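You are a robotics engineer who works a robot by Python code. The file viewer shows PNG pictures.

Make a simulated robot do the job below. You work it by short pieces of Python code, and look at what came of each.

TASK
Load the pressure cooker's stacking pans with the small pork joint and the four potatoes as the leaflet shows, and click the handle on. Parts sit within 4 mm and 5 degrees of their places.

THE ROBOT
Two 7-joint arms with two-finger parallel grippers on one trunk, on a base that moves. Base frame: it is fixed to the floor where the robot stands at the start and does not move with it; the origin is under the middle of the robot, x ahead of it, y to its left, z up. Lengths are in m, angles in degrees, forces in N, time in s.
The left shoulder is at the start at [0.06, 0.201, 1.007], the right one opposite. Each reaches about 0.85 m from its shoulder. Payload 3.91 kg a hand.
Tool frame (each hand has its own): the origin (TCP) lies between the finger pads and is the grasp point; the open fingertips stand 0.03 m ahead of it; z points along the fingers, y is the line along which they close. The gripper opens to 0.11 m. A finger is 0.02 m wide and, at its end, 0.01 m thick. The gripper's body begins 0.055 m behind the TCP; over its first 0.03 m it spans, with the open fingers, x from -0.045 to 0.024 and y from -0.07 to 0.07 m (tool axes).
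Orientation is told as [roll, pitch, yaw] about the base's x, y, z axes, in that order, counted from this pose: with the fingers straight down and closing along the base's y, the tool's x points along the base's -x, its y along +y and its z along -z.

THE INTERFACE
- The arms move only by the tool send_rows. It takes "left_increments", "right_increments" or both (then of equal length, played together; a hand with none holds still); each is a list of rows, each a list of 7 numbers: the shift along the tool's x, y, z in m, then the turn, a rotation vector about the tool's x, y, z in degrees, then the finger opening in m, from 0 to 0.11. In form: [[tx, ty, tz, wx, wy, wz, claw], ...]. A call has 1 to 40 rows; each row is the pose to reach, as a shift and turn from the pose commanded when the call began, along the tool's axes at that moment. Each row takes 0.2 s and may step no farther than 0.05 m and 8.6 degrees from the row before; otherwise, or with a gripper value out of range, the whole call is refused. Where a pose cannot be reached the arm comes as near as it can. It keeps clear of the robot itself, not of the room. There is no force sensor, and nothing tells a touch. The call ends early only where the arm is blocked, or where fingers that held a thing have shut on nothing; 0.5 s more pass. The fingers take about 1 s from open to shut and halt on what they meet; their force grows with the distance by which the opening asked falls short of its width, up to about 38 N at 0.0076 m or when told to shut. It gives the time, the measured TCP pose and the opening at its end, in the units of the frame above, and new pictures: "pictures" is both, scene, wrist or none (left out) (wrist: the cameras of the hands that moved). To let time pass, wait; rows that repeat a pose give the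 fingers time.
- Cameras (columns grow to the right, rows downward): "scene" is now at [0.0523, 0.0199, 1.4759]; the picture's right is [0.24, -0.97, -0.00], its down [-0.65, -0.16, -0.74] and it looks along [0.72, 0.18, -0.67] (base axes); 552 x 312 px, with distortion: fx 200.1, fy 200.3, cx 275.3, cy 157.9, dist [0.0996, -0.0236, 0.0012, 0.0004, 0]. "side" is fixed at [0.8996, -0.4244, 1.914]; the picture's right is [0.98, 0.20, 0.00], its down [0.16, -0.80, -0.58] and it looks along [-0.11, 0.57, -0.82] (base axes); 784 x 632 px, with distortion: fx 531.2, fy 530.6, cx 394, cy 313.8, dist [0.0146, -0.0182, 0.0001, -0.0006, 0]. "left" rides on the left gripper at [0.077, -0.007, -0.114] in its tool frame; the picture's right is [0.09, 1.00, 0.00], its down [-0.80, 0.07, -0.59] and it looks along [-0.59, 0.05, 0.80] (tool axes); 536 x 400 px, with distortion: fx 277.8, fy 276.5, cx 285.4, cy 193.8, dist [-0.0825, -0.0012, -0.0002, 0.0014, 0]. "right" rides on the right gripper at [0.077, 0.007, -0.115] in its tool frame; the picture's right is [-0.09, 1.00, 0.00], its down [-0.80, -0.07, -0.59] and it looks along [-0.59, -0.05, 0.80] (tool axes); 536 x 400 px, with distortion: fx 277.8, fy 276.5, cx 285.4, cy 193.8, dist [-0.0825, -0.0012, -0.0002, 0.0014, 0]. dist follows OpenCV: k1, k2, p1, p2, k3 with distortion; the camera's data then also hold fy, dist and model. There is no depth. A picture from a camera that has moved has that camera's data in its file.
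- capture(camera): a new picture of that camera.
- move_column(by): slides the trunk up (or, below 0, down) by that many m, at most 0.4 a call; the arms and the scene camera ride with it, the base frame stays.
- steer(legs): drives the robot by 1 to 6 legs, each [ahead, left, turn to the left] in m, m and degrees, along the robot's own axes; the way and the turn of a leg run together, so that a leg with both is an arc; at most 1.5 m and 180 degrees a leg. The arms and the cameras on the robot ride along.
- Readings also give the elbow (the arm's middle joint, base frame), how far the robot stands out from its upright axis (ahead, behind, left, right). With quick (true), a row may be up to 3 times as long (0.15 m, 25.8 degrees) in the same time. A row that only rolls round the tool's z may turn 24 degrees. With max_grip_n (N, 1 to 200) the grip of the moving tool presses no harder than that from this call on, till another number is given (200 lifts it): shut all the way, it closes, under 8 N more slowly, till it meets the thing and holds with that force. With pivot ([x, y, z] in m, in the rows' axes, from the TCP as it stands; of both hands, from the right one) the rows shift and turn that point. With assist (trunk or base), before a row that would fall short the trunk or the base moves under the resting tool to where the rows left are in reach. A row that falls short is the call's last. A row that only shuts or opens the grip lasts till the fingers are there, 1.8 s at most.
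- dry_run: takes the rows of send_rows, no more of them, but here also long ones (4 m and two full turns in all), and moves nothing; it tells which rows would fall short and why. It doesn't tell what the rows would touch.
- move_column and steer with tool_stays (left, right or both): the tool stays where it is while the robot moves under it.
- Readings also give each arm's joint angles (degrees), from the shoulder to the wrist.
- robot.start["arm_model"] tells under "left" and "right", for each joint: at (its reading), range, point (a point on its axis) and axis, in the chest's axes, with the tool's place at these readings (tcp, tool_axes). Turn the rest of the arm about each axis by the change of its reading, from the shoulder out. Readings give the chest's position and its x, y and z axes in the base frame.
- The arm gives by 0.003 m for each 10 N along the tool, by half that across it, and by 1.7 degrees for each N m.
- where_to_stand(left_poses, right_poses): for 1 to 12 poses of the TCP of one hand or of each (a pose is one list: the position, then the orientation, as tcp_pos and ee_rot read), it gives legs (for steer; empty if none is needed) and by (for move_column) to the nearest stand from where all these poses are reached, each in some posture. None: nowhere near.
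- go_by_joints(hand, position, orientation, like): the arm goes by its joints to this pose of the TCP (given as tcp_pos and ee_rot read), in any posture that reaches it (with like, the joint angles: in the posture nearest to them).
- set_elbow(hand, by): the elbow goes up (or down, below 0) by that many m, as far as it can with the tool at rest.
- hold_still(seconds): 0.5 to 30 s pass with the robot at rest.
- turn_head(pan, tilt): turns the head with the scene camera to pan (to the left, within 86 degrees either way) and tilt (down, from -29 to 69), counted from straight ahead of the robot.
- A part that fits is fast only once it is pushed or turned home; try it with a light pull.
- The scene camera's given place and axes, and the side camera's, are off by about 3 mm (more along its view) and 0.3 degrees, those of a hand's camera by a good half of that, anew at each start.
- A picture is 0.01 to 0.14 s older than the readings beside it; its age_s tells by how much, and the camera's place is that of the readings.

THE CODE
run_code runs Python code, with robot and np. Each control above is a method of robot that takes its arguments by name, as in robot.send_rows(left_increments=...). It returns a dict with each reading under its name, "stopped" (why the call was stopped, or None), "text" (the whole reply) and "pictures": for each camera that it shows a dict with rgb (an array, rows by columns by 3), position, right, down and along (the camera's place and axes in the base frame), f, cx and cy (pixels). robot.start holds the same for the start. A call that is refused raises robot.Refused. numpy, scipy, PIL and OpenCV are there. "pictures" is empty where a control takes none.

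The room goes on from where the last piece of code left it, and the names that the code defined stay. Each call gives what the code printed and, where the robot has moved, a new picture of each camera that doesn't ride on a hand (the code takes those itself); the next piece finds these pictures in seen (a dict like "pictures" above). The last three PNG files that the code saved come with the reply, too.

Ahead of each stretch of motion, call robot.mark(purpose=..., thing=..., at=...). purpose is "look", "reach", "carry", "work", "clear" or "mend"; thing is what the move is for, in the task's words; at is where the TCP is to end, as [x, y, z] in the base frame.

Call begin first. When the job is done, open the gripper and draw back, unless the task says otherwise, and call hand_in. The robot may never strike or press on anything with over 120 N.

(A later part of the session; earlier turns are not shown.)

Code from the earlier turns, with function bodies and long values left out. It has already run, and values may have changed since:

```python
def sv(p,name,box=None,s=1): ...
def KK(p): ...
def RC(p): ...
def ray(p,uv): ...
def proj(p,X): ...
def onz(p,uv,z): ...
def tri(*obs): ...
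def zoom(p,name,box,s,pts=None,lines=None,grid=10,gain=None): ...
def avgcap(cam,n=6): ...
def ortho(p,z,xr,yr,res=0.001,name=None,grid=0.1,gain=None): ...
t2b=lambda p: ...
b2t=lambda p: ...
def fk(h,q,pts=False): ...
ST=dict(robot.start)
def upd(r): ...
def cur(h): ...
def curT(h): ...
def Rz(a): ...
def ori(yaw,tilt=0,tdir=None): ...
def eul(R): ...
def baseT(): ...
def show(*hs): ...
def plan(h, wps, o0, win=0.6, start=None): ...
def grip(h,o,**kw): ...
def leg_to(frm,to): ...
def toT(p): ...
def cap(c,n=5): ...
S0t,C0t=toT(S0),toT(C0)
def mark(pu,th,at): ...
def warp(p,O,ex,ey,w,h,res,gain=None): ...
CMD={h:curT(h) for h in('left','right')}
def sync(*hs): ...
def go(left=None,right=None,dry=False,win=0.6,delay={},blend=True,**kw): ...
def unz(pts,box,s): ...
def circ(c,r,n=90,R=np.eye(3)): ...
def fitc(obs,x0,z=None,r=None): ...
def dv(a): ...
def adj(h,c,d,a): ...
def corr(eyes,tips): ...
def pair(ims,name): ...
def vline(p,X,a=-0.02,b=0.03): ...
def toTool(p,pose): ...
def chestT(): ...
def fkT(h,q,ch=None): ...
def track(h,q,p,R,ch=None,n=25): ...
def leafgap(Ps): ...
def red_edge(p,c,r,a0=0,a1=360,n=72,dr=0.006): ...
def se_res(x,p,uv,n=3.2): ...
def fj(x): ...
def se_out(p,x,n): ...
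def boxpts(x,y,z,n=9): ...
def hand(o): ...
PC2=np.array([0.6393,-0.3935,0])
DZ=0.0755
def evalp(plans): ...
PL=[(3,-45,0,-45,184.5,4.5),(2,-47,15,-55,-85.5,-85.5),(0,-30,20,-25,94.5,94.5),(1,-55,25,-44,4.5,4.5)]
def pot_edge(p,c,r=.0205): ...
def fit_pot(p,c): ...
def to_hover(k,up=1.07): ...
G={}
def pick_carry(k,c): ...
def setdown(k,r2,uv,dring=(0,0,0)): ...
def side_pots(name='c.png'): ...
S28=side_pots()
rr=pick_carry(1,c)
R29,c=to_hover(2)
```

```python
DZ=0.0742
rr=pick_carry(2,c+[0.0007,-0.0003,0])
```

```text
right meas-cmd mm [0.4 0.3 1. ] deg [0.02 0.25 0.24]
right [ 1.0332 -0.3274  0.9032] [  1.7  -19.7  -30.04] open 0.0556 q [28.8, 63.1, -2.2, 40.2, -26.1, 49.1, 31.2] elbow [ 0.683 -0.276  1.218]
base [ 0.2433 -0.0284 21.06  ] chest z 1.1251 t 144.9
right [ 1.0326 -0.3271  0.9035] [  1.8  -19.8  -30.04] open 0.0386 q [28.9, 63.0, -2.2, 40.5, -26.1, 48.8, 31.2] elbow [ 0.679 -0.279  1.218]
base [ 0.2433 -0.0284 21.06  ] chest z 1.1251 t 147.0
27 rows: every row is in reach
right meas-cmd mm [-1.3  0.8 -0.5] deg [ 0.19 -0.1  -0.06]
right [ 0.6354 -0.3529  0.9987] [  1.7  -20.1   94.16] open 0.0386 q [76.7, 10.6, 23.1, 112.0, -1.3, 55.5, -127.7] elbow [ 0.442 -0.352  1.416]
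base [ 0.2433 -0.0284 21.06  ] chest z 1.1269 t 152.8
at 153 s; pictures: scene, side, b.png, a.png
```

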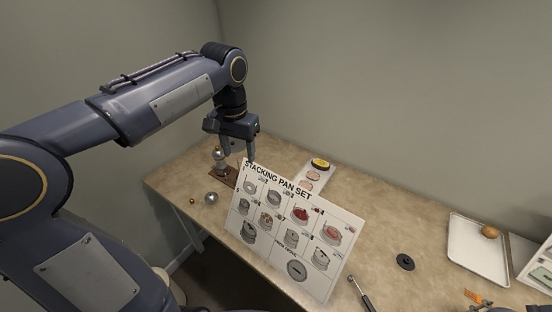

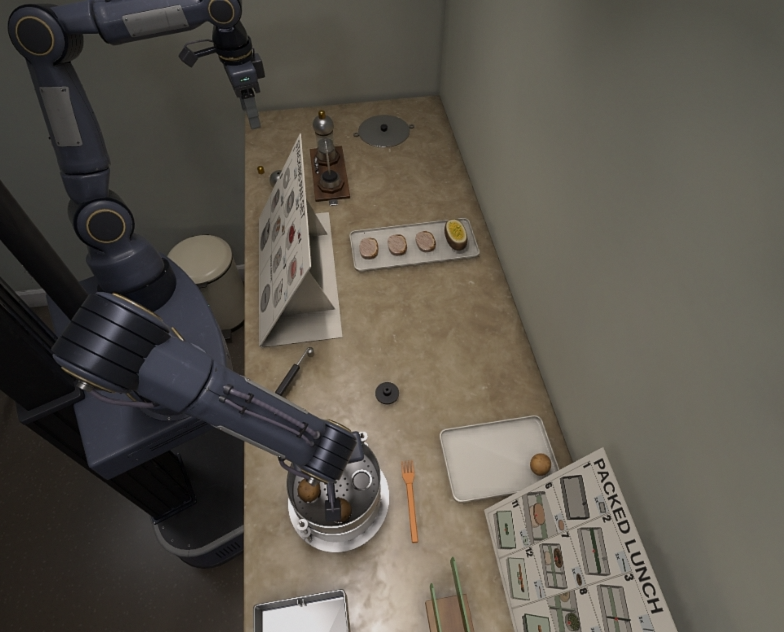

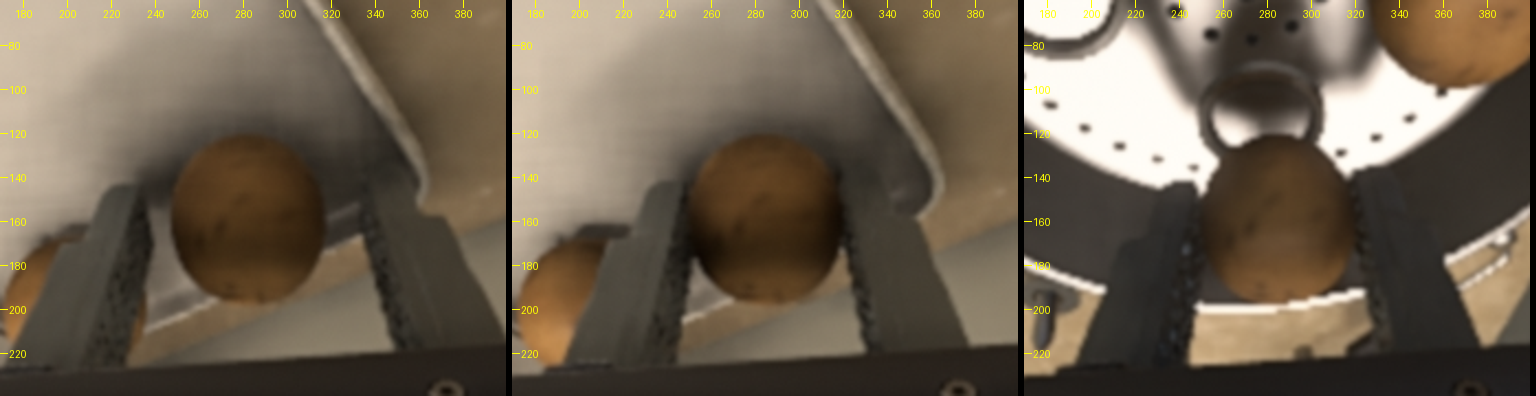

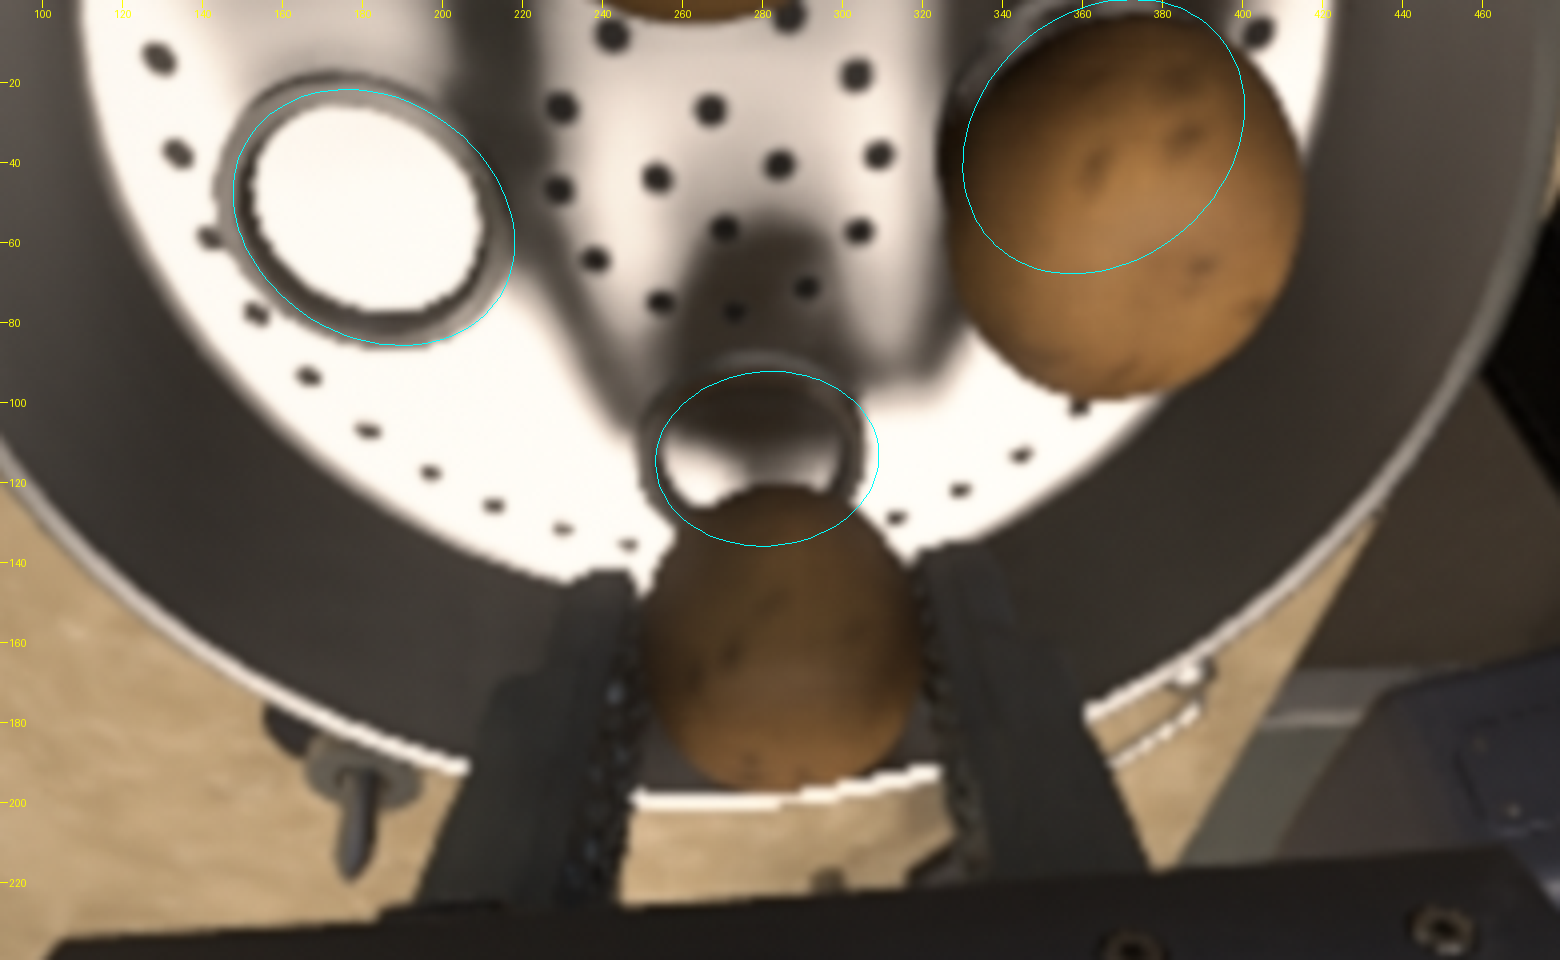

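```python
def dr(k,r2,duv):
    c=PC2+0.046*dv(PL[k][4])+[0,0,.943]; return onz(r2,proj(r2,c)[0]+duv,.943)-c
print(dr(2,rr[2],(-3.6,-1.6)))
setdown(2,rr[2],(284.2,159.2),dr(2,rr[2],(-3.6,-1.6)))
R30,c=to_hover(3); S30=side_pots()
```

```text
[ 0.0022 -0.0014  0.    ]
corr mm [1.9566 0.0411 0.    ]
right meas-cmd mm [ 0.9 -1.5  0. ] deg [ 0.12  0.03 -0.01]
right [ 0.639  -0.3549  0.9762] [  1.8  -20.1   94.16] open 0.0386 q [76.0, 14.1, 22.4, 112.3, -2.9, 52.0, -127.0] elbow [ 0.453 -0.362  1.407]
base [ 0.2433 -0.0284 21.06  ] chest z 1.1269 t 154.2
right [ 0.6389 -0.3549  0.9765] [  1.8  -20.1   94.16] open 0.0485 q [76.0, 14.1, 22.4, 112.2, -2.9, 52.0, -127.0] elbow [ 0.453 -0.362  1.407]
base [ 0.2433 -0.0284 21.06  ] chest z 1.1269 t 154.7
29 rows: every row is in reach
right meas-cmd mm [ 0.2  0.9 -0.8] deg [-0.28 -0.1  -0.07]
right [ 1.0125 -0.3702  0.9594] [  5.   -24.8  -56.14] open 0.0587 q [23.3, 54.8, -15.5, 49.1, -24.6, 47.1, 57.1] elbow [ 0.664 -0.265  1.269]
base [ 0.2433 -0.0284 21.06  ] chest z 1.1259 t 160.9
potato [ 1.0392 -0.3964  0.885 ] r 0.0211 25 0.32
cmd-meas [-0.0001 -0.0006  0.0005]
at 161 s; pictures: scene, side, b.png, a.png, c.png
```

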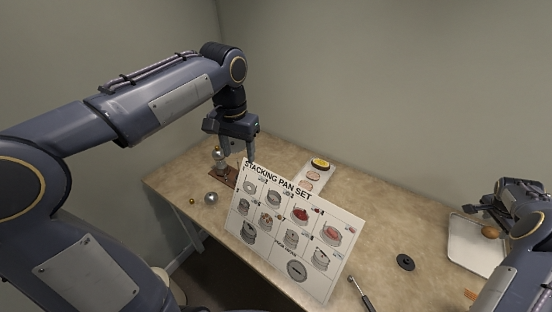

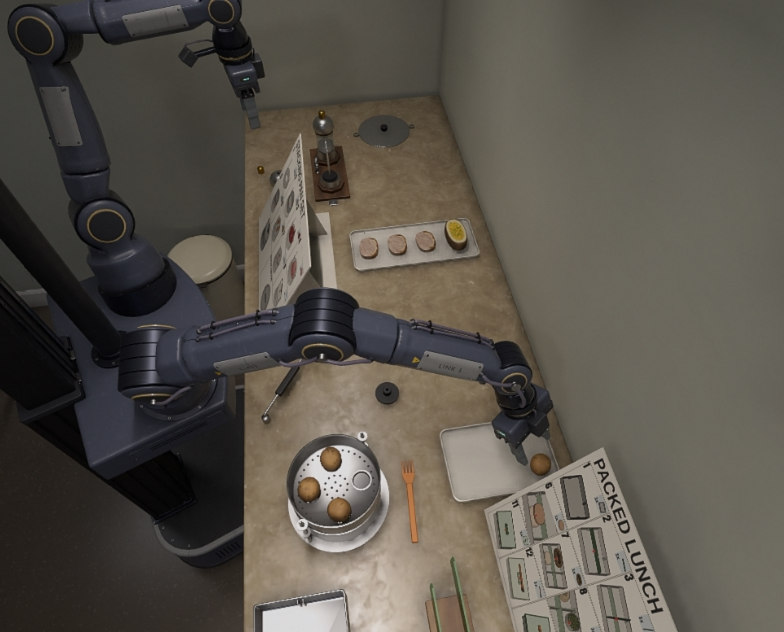

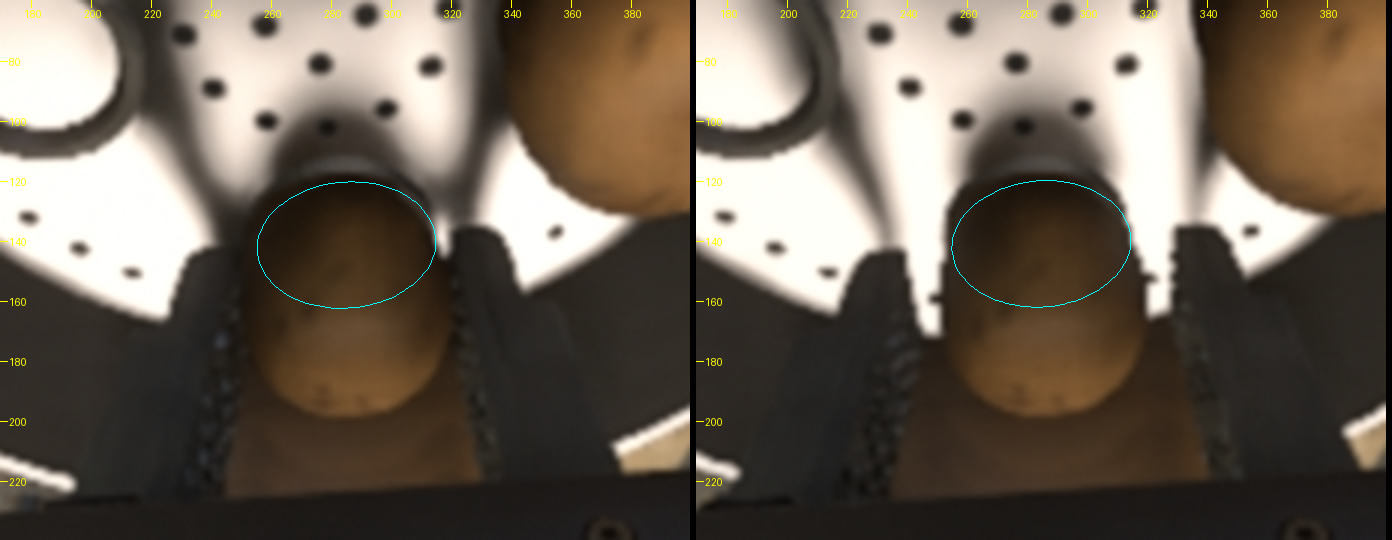

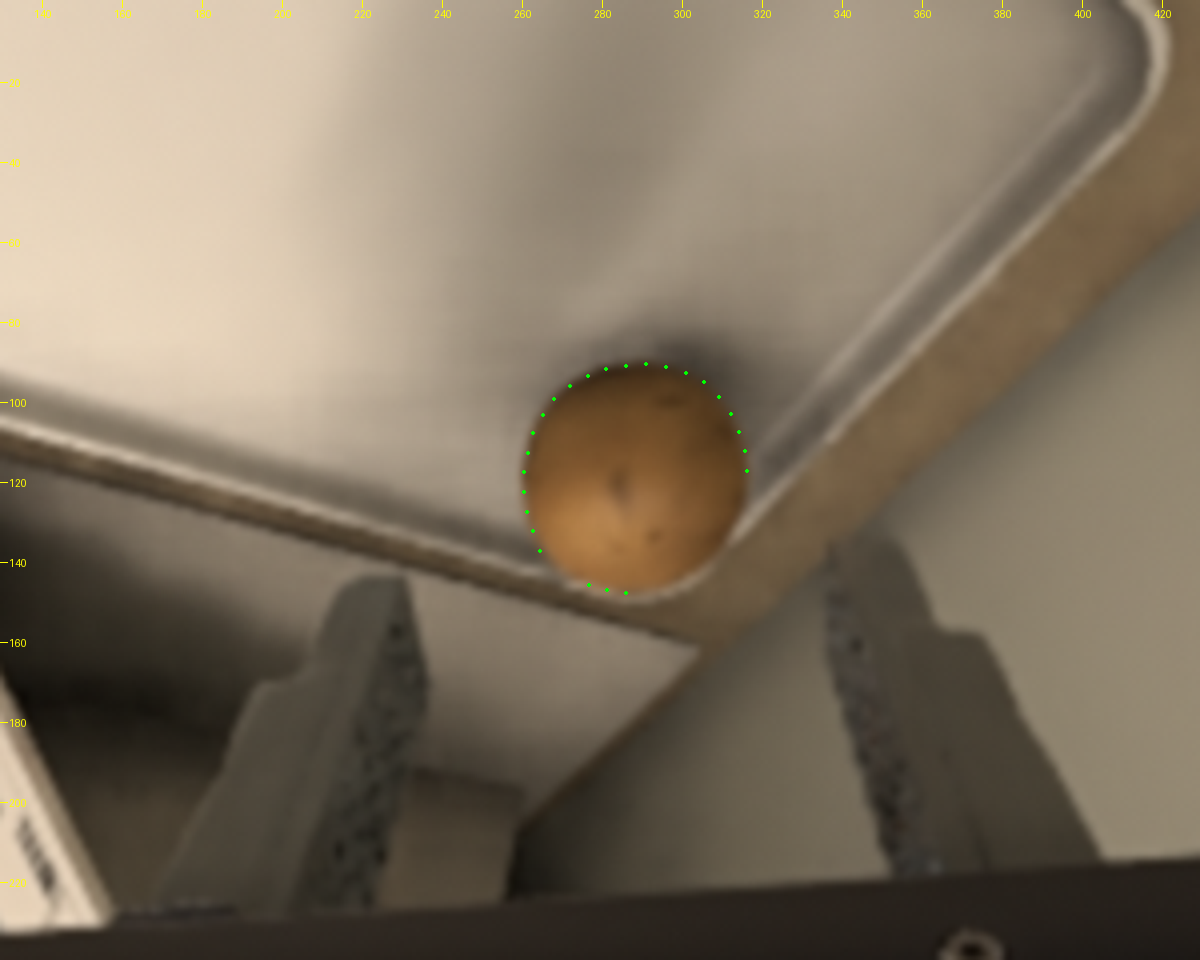

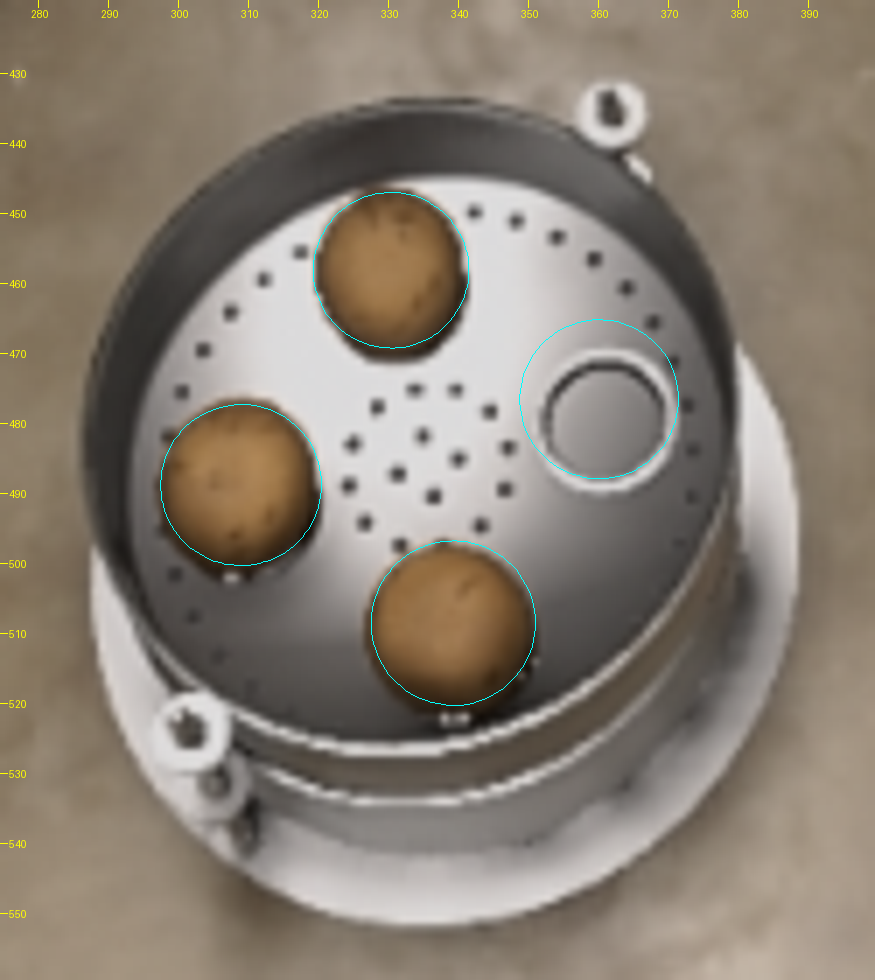

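```python
rr=pick_carry(3,c+[-0.0007,0.0007,0.0005])
```

```text
right meas-cmd mm [0.4 0.8 0.2] deg [-0.02 -0.14  0.01]
right [ 1.0336 -0.3899  0.9025] [  5.2  -24.6  -56.14] open 0.0559 q [28.6, 65.2, -13.8, 36.7, -22.6, 47.4, 54.0] elbow [ 0.687 -0.277  1.212]
base [ 0.2433 -0.0284 21.06  ] chest z 1.1259 t 162.7
right [ 1.0341 -0.3895  0.903 ] [  5.   -24.4  -56.04] open 0.0407 q [28.6, 65.5, -13.7, 36.0, -22.5, 48.0, 53.7] elbow [ 0.686 -0.276  1.206]
base [ 0.2433 -0.0284 21.06  ] chest z 1.1259 t 164.6
20 rows: every row is in reach
right meas-cmd mm [ 0.6 -0.9  2. ] deg [-0.27  0.09 -0.15]
right [ 0.6784 -0.3929  1.0009] [  4.8  -24.4    3.36] open 0.0407 q [48.5, 4.8, -13.4, 121.0, 29.9, 26.0, -73.3] elbow [ 0.435 -0.317  1.434]
base [ 0.2433 -0.0284 21.06  ] chest z 1.1263 t 169.0
at 169 s; pictures: scene, side, b.png, a.png
```

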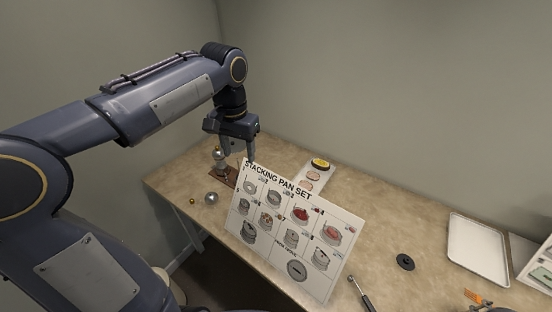

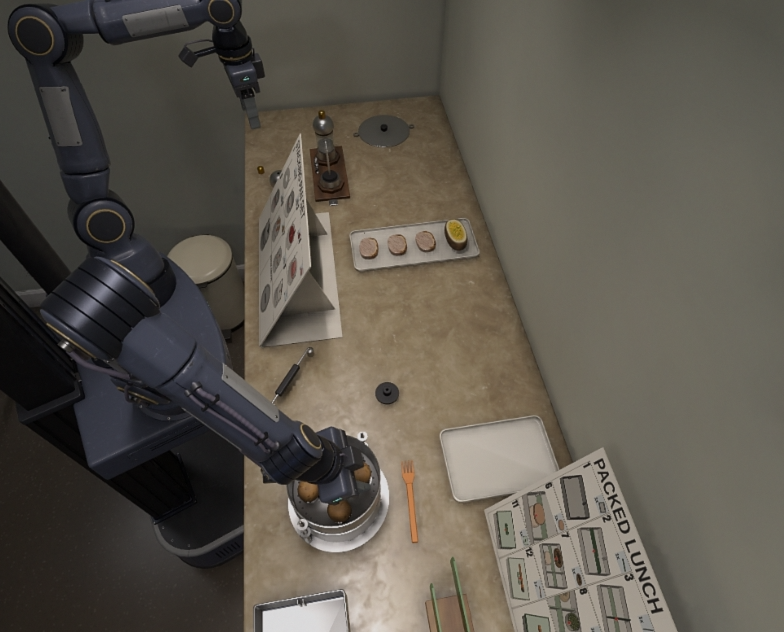

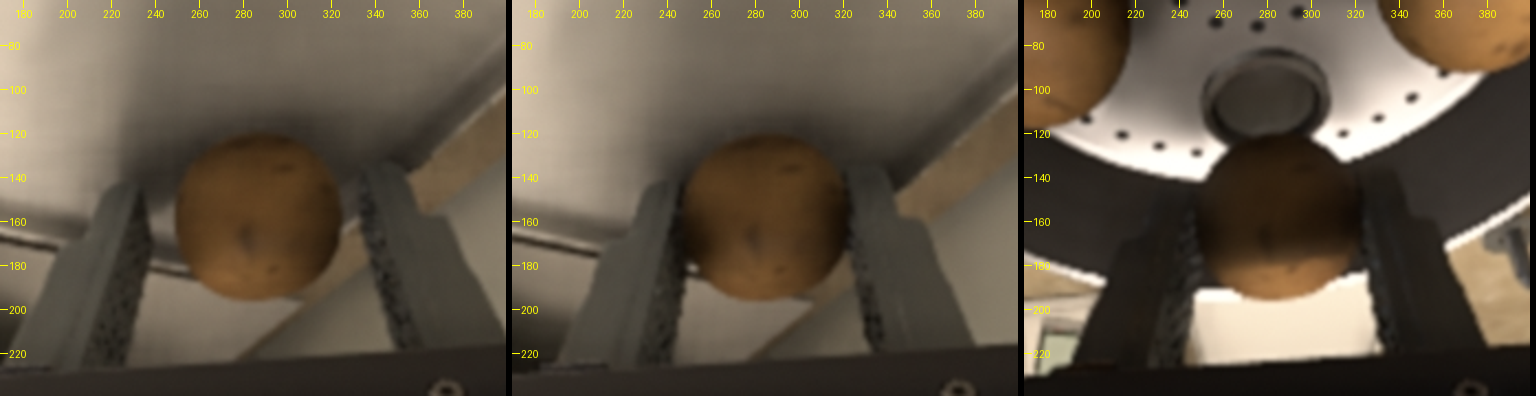

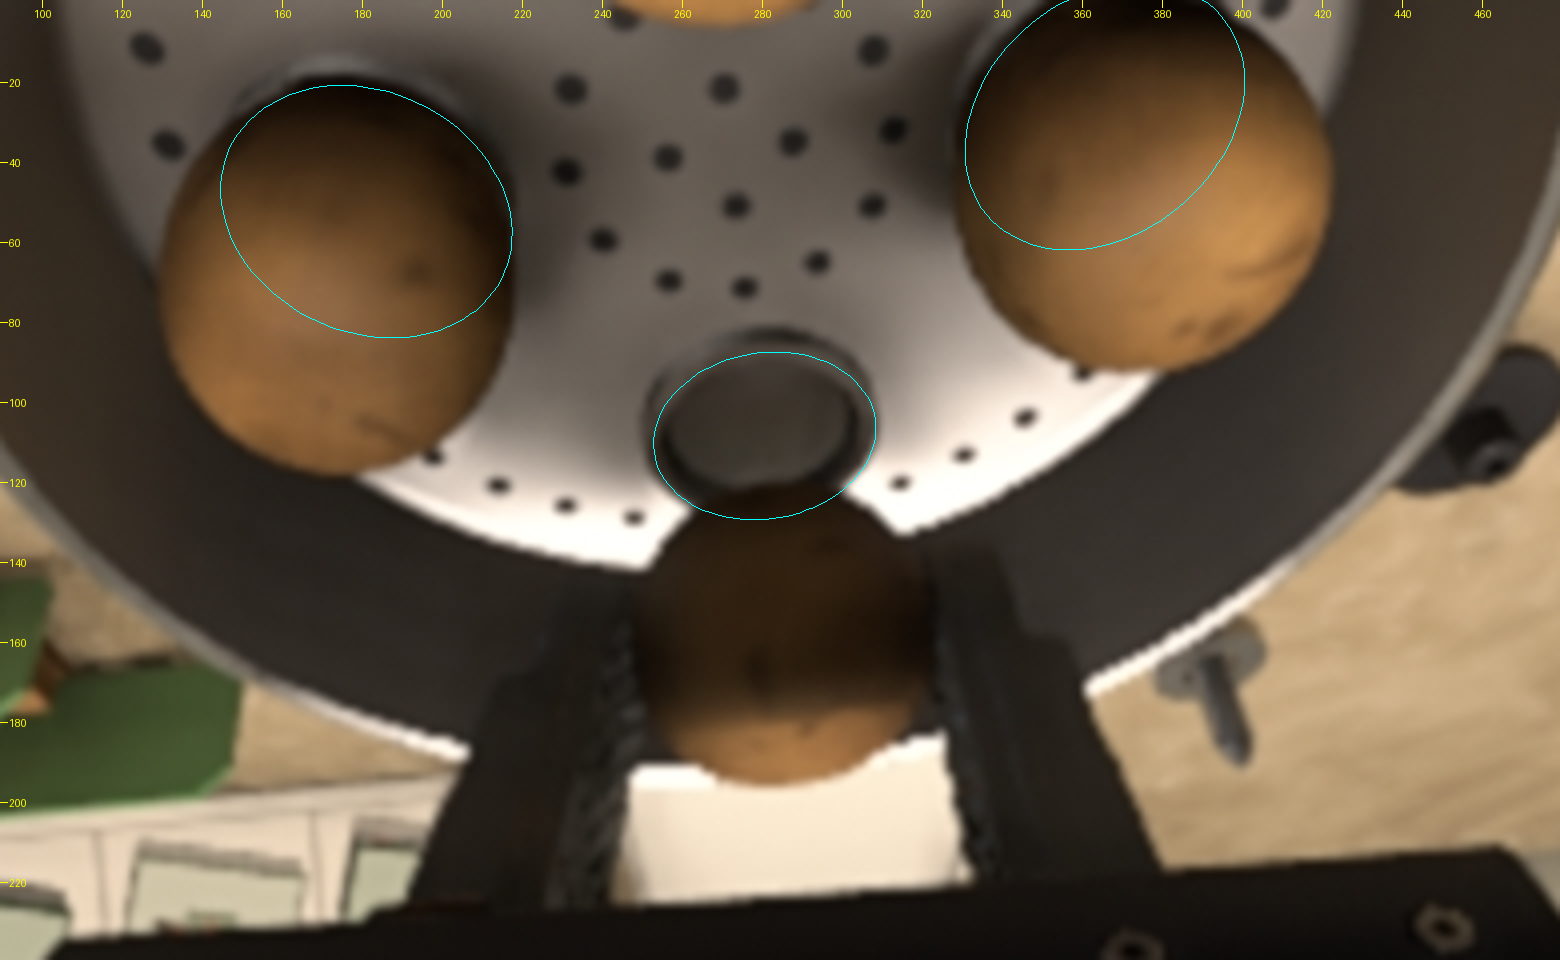

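```python
setdown(3,rr[2],(284.5,158.3),dr(3,rr[2],(-1.2,-1.8)))
p,R=CMD['right']
mark('clear','potato',[0.77,-0.30,1.16])
w=[(p-R[:,2]*0.04,None,None,0.12),(p-R[:,2]*0.09,None,0.05),([0.77,-0.30,1.16],ori(45),0.045)]
if go(right=w,dry=True): go(right=w,max_grip_n=200)
S31=side_pots()
```

```text
corr mm [0.924  1.3276 0.    ]
right meas-cmd mm [-0.7  0.4  0. ] deg [-0.19  0.07 -0.11]
right [ 0.6783 -0.3906  0.9759] [  4.8  -24.4    3.36] open 0.0407 q [51.2, 8.7, -11.7, 121.9, 37.8, 22.6, -82.0] elbow [ 0.447 -0.327  1.426]
base [ 0.2433 -0.0284 21.06  ] chest z 1.1263 t 171.1
right [ 0.6782 -0.3928  0.9755] [  5.2  -24.7    3.26] open 0.0485 q [51.9, 8.9, -11.3, 121.9, 39.3, 22.9, -83.7] elbow [ 0.449 -0.326  1.425]
base [ 0.2433 -0.0284 21.06  ] chest z 1.1263 t 171.9
12 rows: every row is in reach
right meas-cmd mm [-0.9 -0.8 -0.8] deg [ 0.21 -0.07  0.16]
right [ 0.7691 -0.3008  1.1592] [ 0.1  -0.2  45.16] open 0.0458 q [31.6, 9.6, 9.9, 85.3, -20.4, 78.2, -43.3] elbow [ 0.46  -0.311  1.431]
base [ 0.2433 -0.0284 21.06  ] chest z 1.1263 t 174.7
at 175 s; pictures: scene, side, b.png, c.png
```

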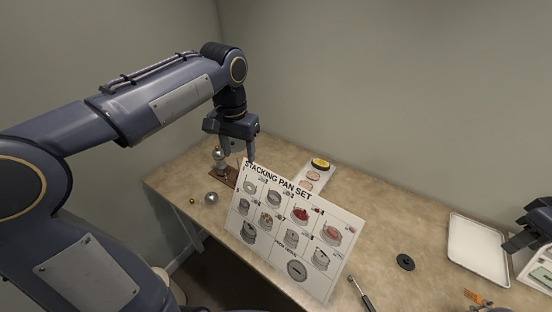

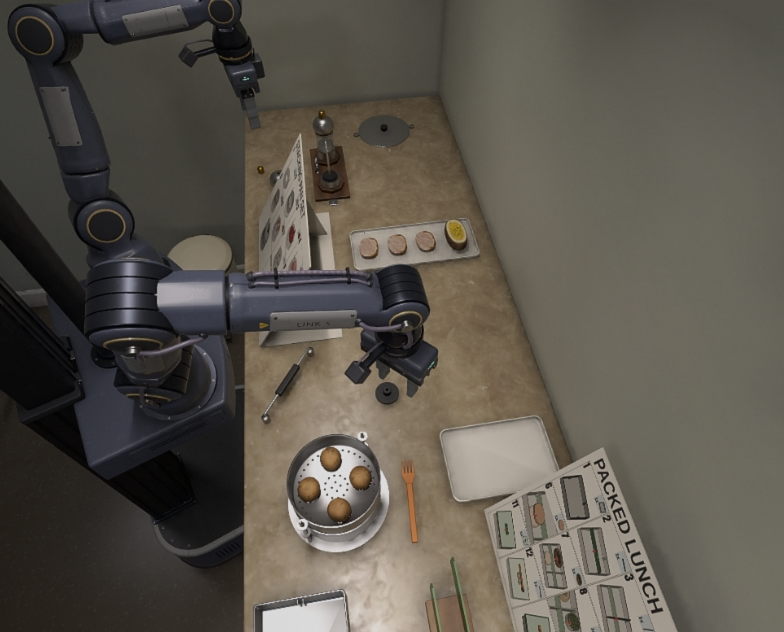

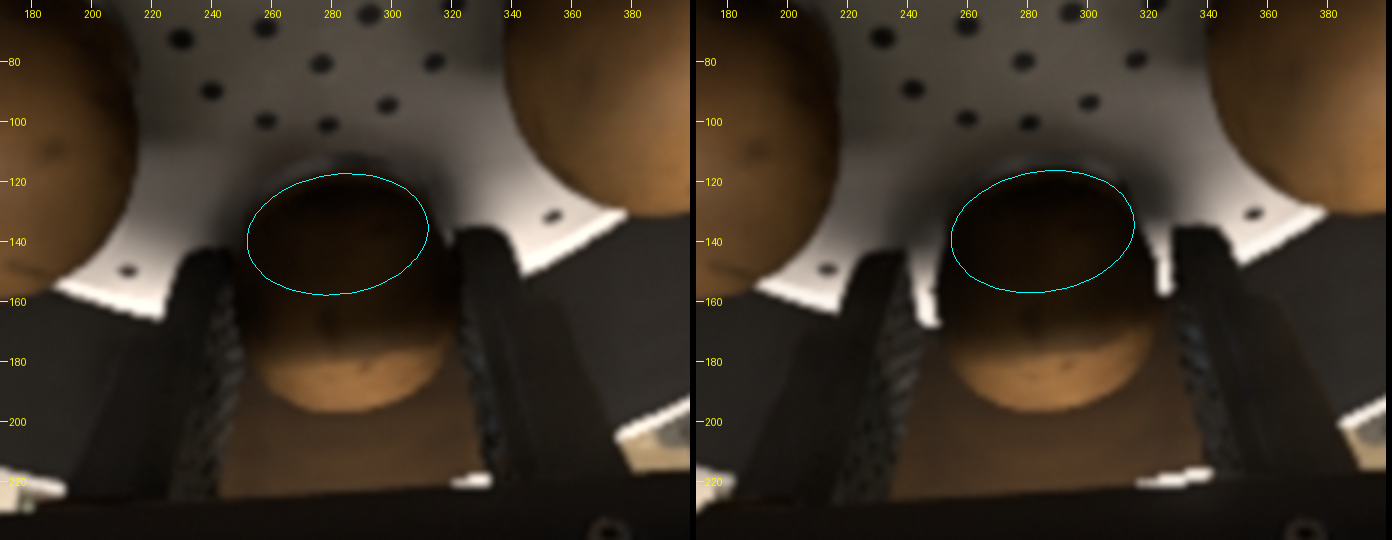

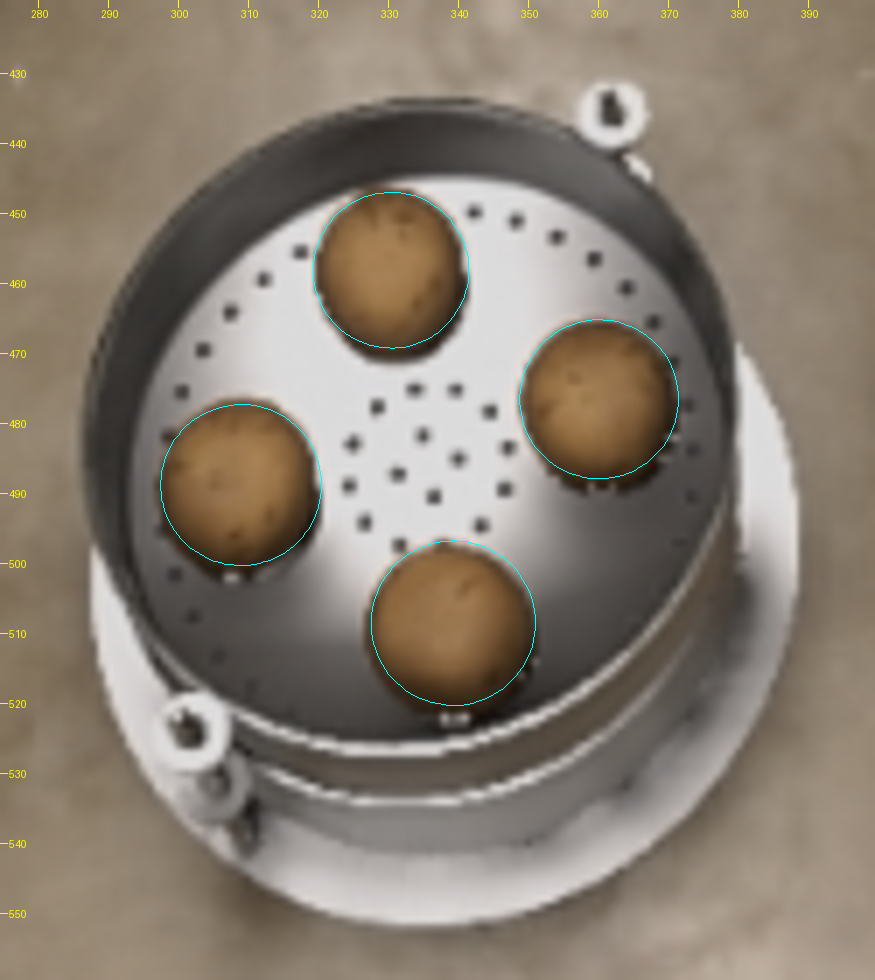

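```python
mark('reach','lid',[0.893,0.731,0.90])
upd(robot.steer(legs=[leg_to(baseT(),[0.25,0.245,-14])])); sync(); show()
w=[([0.84,0.66,1.16],ori(-68),0.05),([0.892,0.731,1.06],ori(-84.8),0.045),([0.892,0.731,0.975],None,0.045,0.13)]
q=ST['left_joint angles']
for x,R in[(w[0][0],w[0][1]),(w[1][0],w[1][1]),([0.893,0.731,0.90],w[1][1])]:
    q=track('left',q,x,R); Ps=fkT('left',q)[2]; print(q.round(),Ps[3],leafgap(Ps),np.linalg.norm(Ps[5]-Ps[1]))
go(left=w+[([0.893,0.731,0.90],)],dry=True)
```

```text
left [0.7114 0.3407 1.2618] [  0.1   -0.1  -22.94] open 0.0604 q [6.4, 11.6, 28.4, 80.9, -24.2, 95.9, 13.7] elbow [0.458 0.527 1.434]
right [ 0.5138 -0.282   1.1585] [ 0.2  -0.1   8.36] open 0.0458 q [31.5, 9.6, 9.9, 85.3, -20.3, 78.1, -43.2] elbow [ 0.257 -0.105  1.428]
base [  0.2485   0.2539 -15.84  ] chest z 1.1255 t 177.2
[ 42.  29.  18.  53. -26.  90. -81.] [0.5358 0.591  1.3665] 0.2447358056688428 0.5816825405836314
[  46.   49.   19.   32.  -30.   89. -106.] [0.6014 0.6177 1.2726] 0.20760347217065045 0.6250660757476145
[  50.   59.   17.   40.  -31.   70. -104.] [0.6158 0.6357 1.2117] 0.19741963644098737 0.6105804308568942
21 rows: every row is in reach
at 177 s; pictures: scene, side
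```

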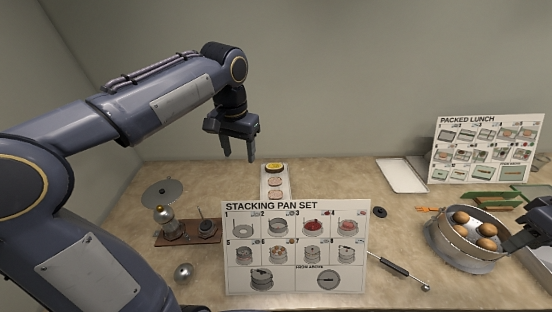

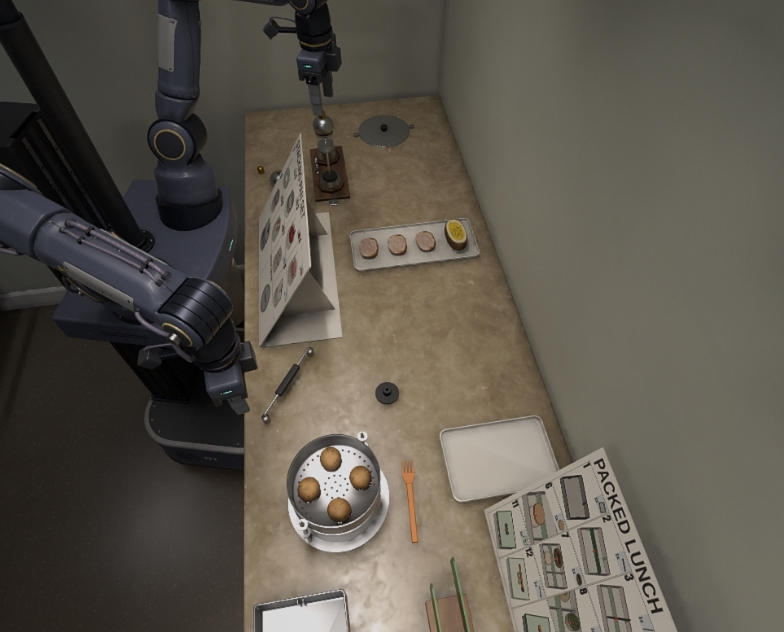

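```python
C32=cap('scene'); R32=cap('right')
go(left=w)
L33=cap('left')
zoom(L33,'a.png',(120,0,460,230),4.4,grid=20); zoom(R32,'b.png',(330,20,536,200),6); zoom(C32,'c.png',(215,190,515,300),5)
```

```text
left meas-cmd mm [ 1.3 -0.  -0. ] deg [ 0.01 -0.1   0.26]
left [0.8933 0.731  0.975 ] [  0.1    0.   -84.54] open 0.0446 q [48.2, 52.7, 17.3, 39.4, -29.8, 77.1, -104.2] elbow [0.605 0.628 1.251]
base [  0.2485   0.2538 -15.84  ] chest z 1.1265 t 181.9
at 182 s; pictures: scene, side, a.png, b.png, c.png
```

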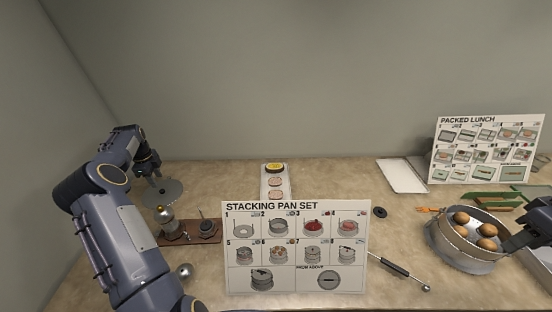

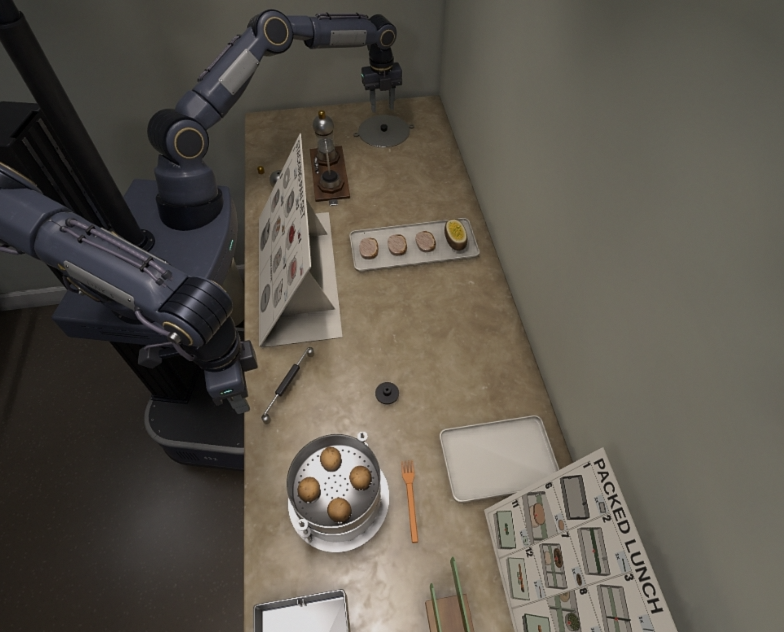

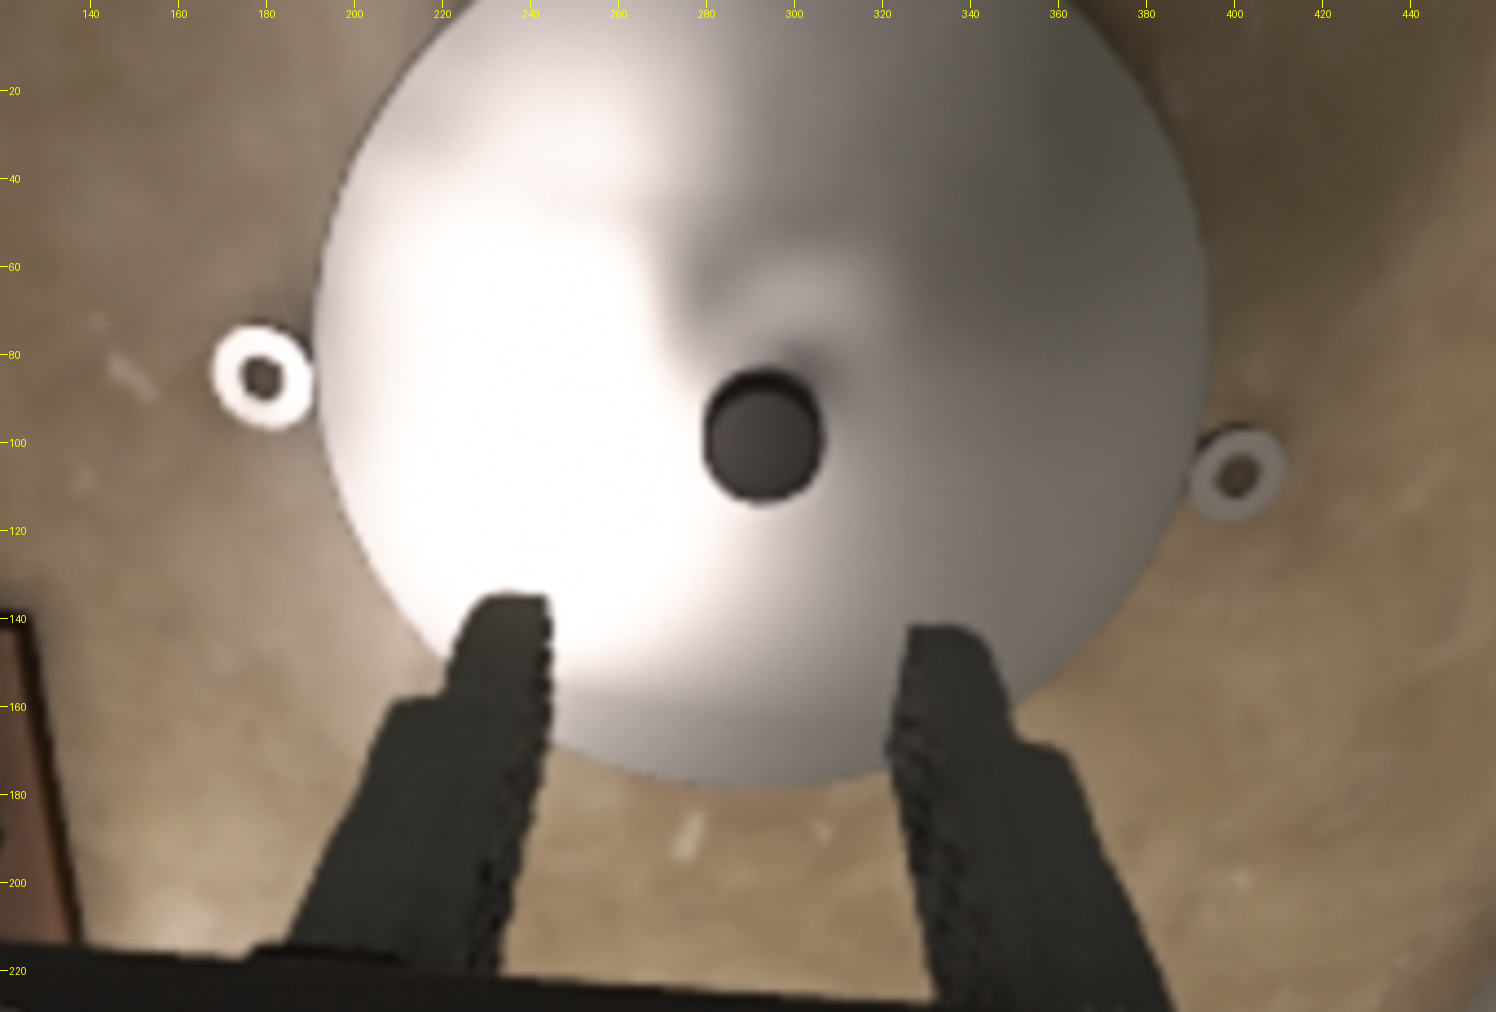

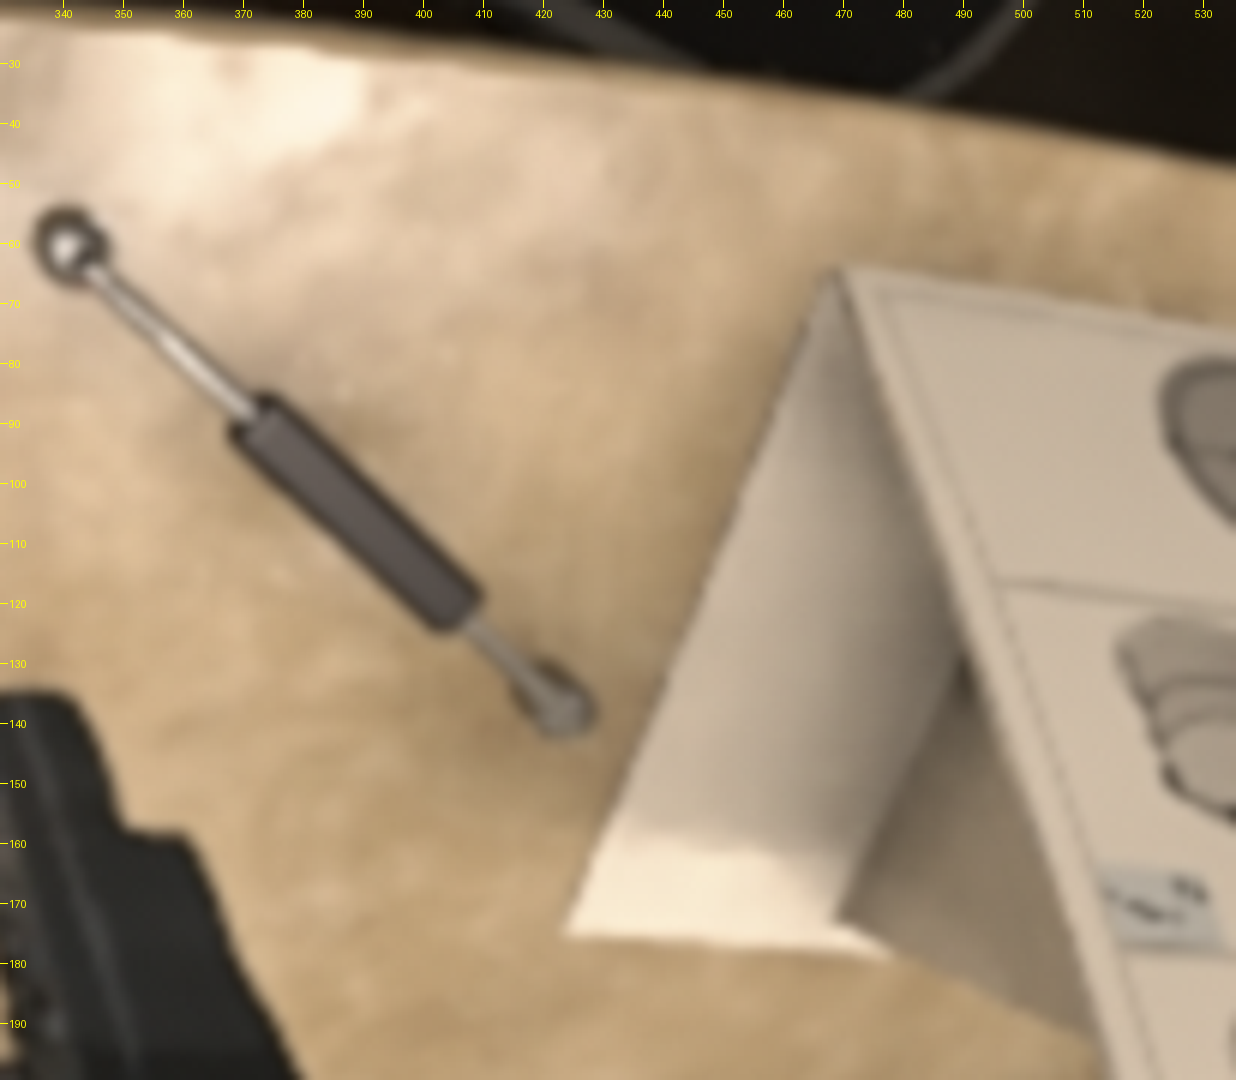

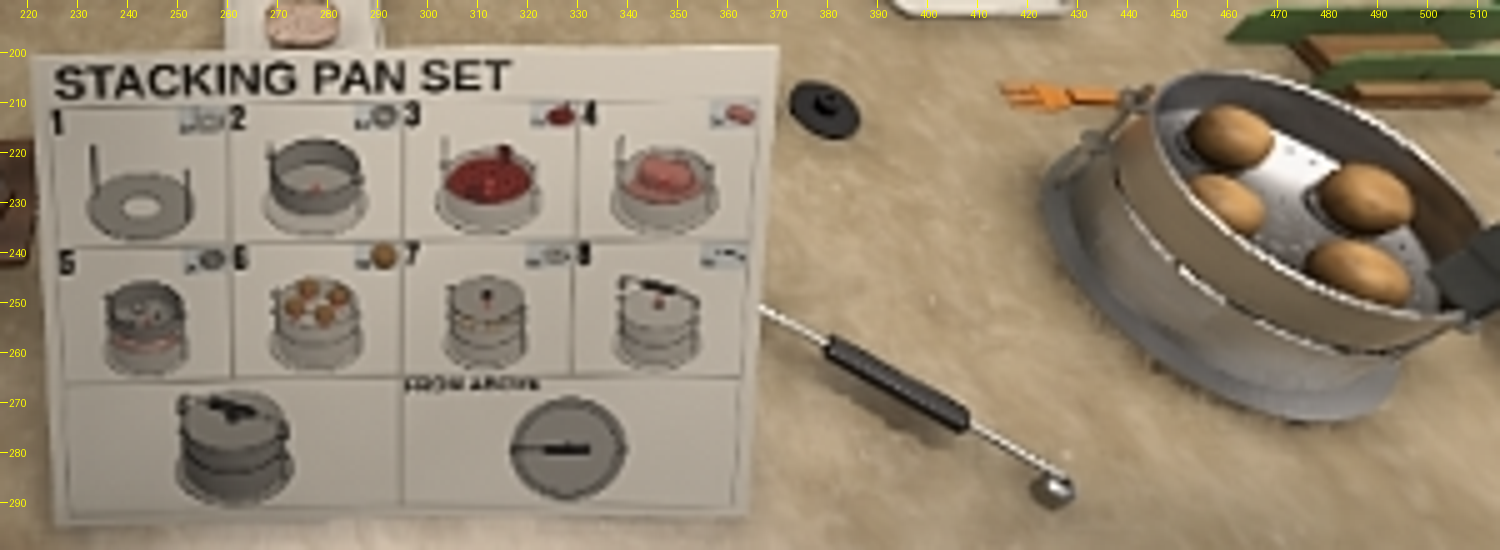

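```python
ey=unz([(263,377),(1237,475)],(120,0),4.4)
for z in(.864,.866,.868):
    e=onz(L33,ey,z); print(z,e.mean(0),np.linalg.norm(e[1]-e[0]),np.degrees(np.arctan2(*(e[1]-e[0])[[1,0]])))
kt=unz([(764,447),(704,447),(824,447)],(120,0),4.4)
for z in(.878,.882,.886,.89): e=onz(L33,kt,z); print(z,e[0],np.linalg.norm(e[1]-e[2]))
print(tri((L33,kt[0]),(S0t,(383.6,125.9))))
print(CMD['left'][0])
```

```text
0.864 [0.8983 0.7405 0.864 ] 0.1813165412296014 4.607830011805635
0.866 [0.8981 0.741  0.866 ] 0.17970196828899948 4.607830011805612
0.868 [0.898  0.7416 0.868 ] 0.1780873953483975 4.607830011805628
0.878 [0.8986 0.7402 0.878 ] 0.020769384052096468
0.882 [0.8983 0.7414 0.882 ] 0.020374903823186765
0.886 [0.8979 0.7427 0.886 ] 0.01998042359427704
0.89 [0.8976 0.7439 0.89  ] 0.01958594336536732
(array([0.8964, 0.7399, 0.8762]), [array([-3. , -0.8]), array([ 0.7, -0.1])])
[0.8927 0.731  0.975 ]
at 182 s; pictures: none, as the robot has not moved
```

```python
go(left=[([0.8991,0.7406,0.935],ori(-85.4),0.036,0.1),([0.8991,0.7406,0.897],None,0.033,0.06)])
L34=cap('left',3)
grip('left',0.0); gL=(CMD['left'][0]+curT('left')[0])/2
L35=cap('left')
mark('carry','lid',[0.639,-0.393,1.02])
w=[([0.896,0.738,0.97],None,None,0.12),([0.86,0.70,1.10],ori(-75)),([0.79,0.45,1.24],ori(-55)),([0.72,0.17,1.24],ori(-41))]
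if ST['left_opening']>0.015 and go(left=w,dry=True): go(left=w)
L36=cap('left')
pair([zoom(q,None,(80,20,490,240),1.25,grid=20) for q in(L34,L35,L36)],'a.png'); zoom(L36,'b.png',(80,80,490,230),3.8,grid=20)
```

```text
left meas-cmd mm [ 1.2  0.2 -1.4] deg [-0.11  0.09 -0.14]
left [0.9003 0.7408 0.8956] [ -0.1   -0.1  -85.54] open 0.0324 q [49.5, 61.8, 16.3, 34.6, -30.2, 72.2, -106.8] elbow [0.622 0.633 1.201]
base [  0.2485   0.2538 -15.84  ] chest z 1.1265 t 184.1
left [0.899  0.7387 0.8971] [ -0.2   -0.1  -85.54] open 0.0206 q [49.4, 61.9, 16.2, 34.5, -30.2, 72.3, -106.7] elbow [0.622 0.633 1.199]
base [  0.2485   0.2538 -15.84  ] chest z 1.1265 t 184.9
25 rows: every row is in reach
left meas-cmd mm [-1.5 -1.1  2.3] deg [-0.09  0.21 -0.04]
left [0.7185 0.1689 1.2423] [ -0.2    0.1  -41.04] open 0.0206 q [-15.9, 32.9, 27.1, 66.4, -29.5, 96.9, 15.5] elbow [0.547 0.428 1.411]
base [  0.2484   0.2537 -15.84  ] chest z 1.125 t 191.0
at 191 s; pictures: scene, side, a.png, b.png
```

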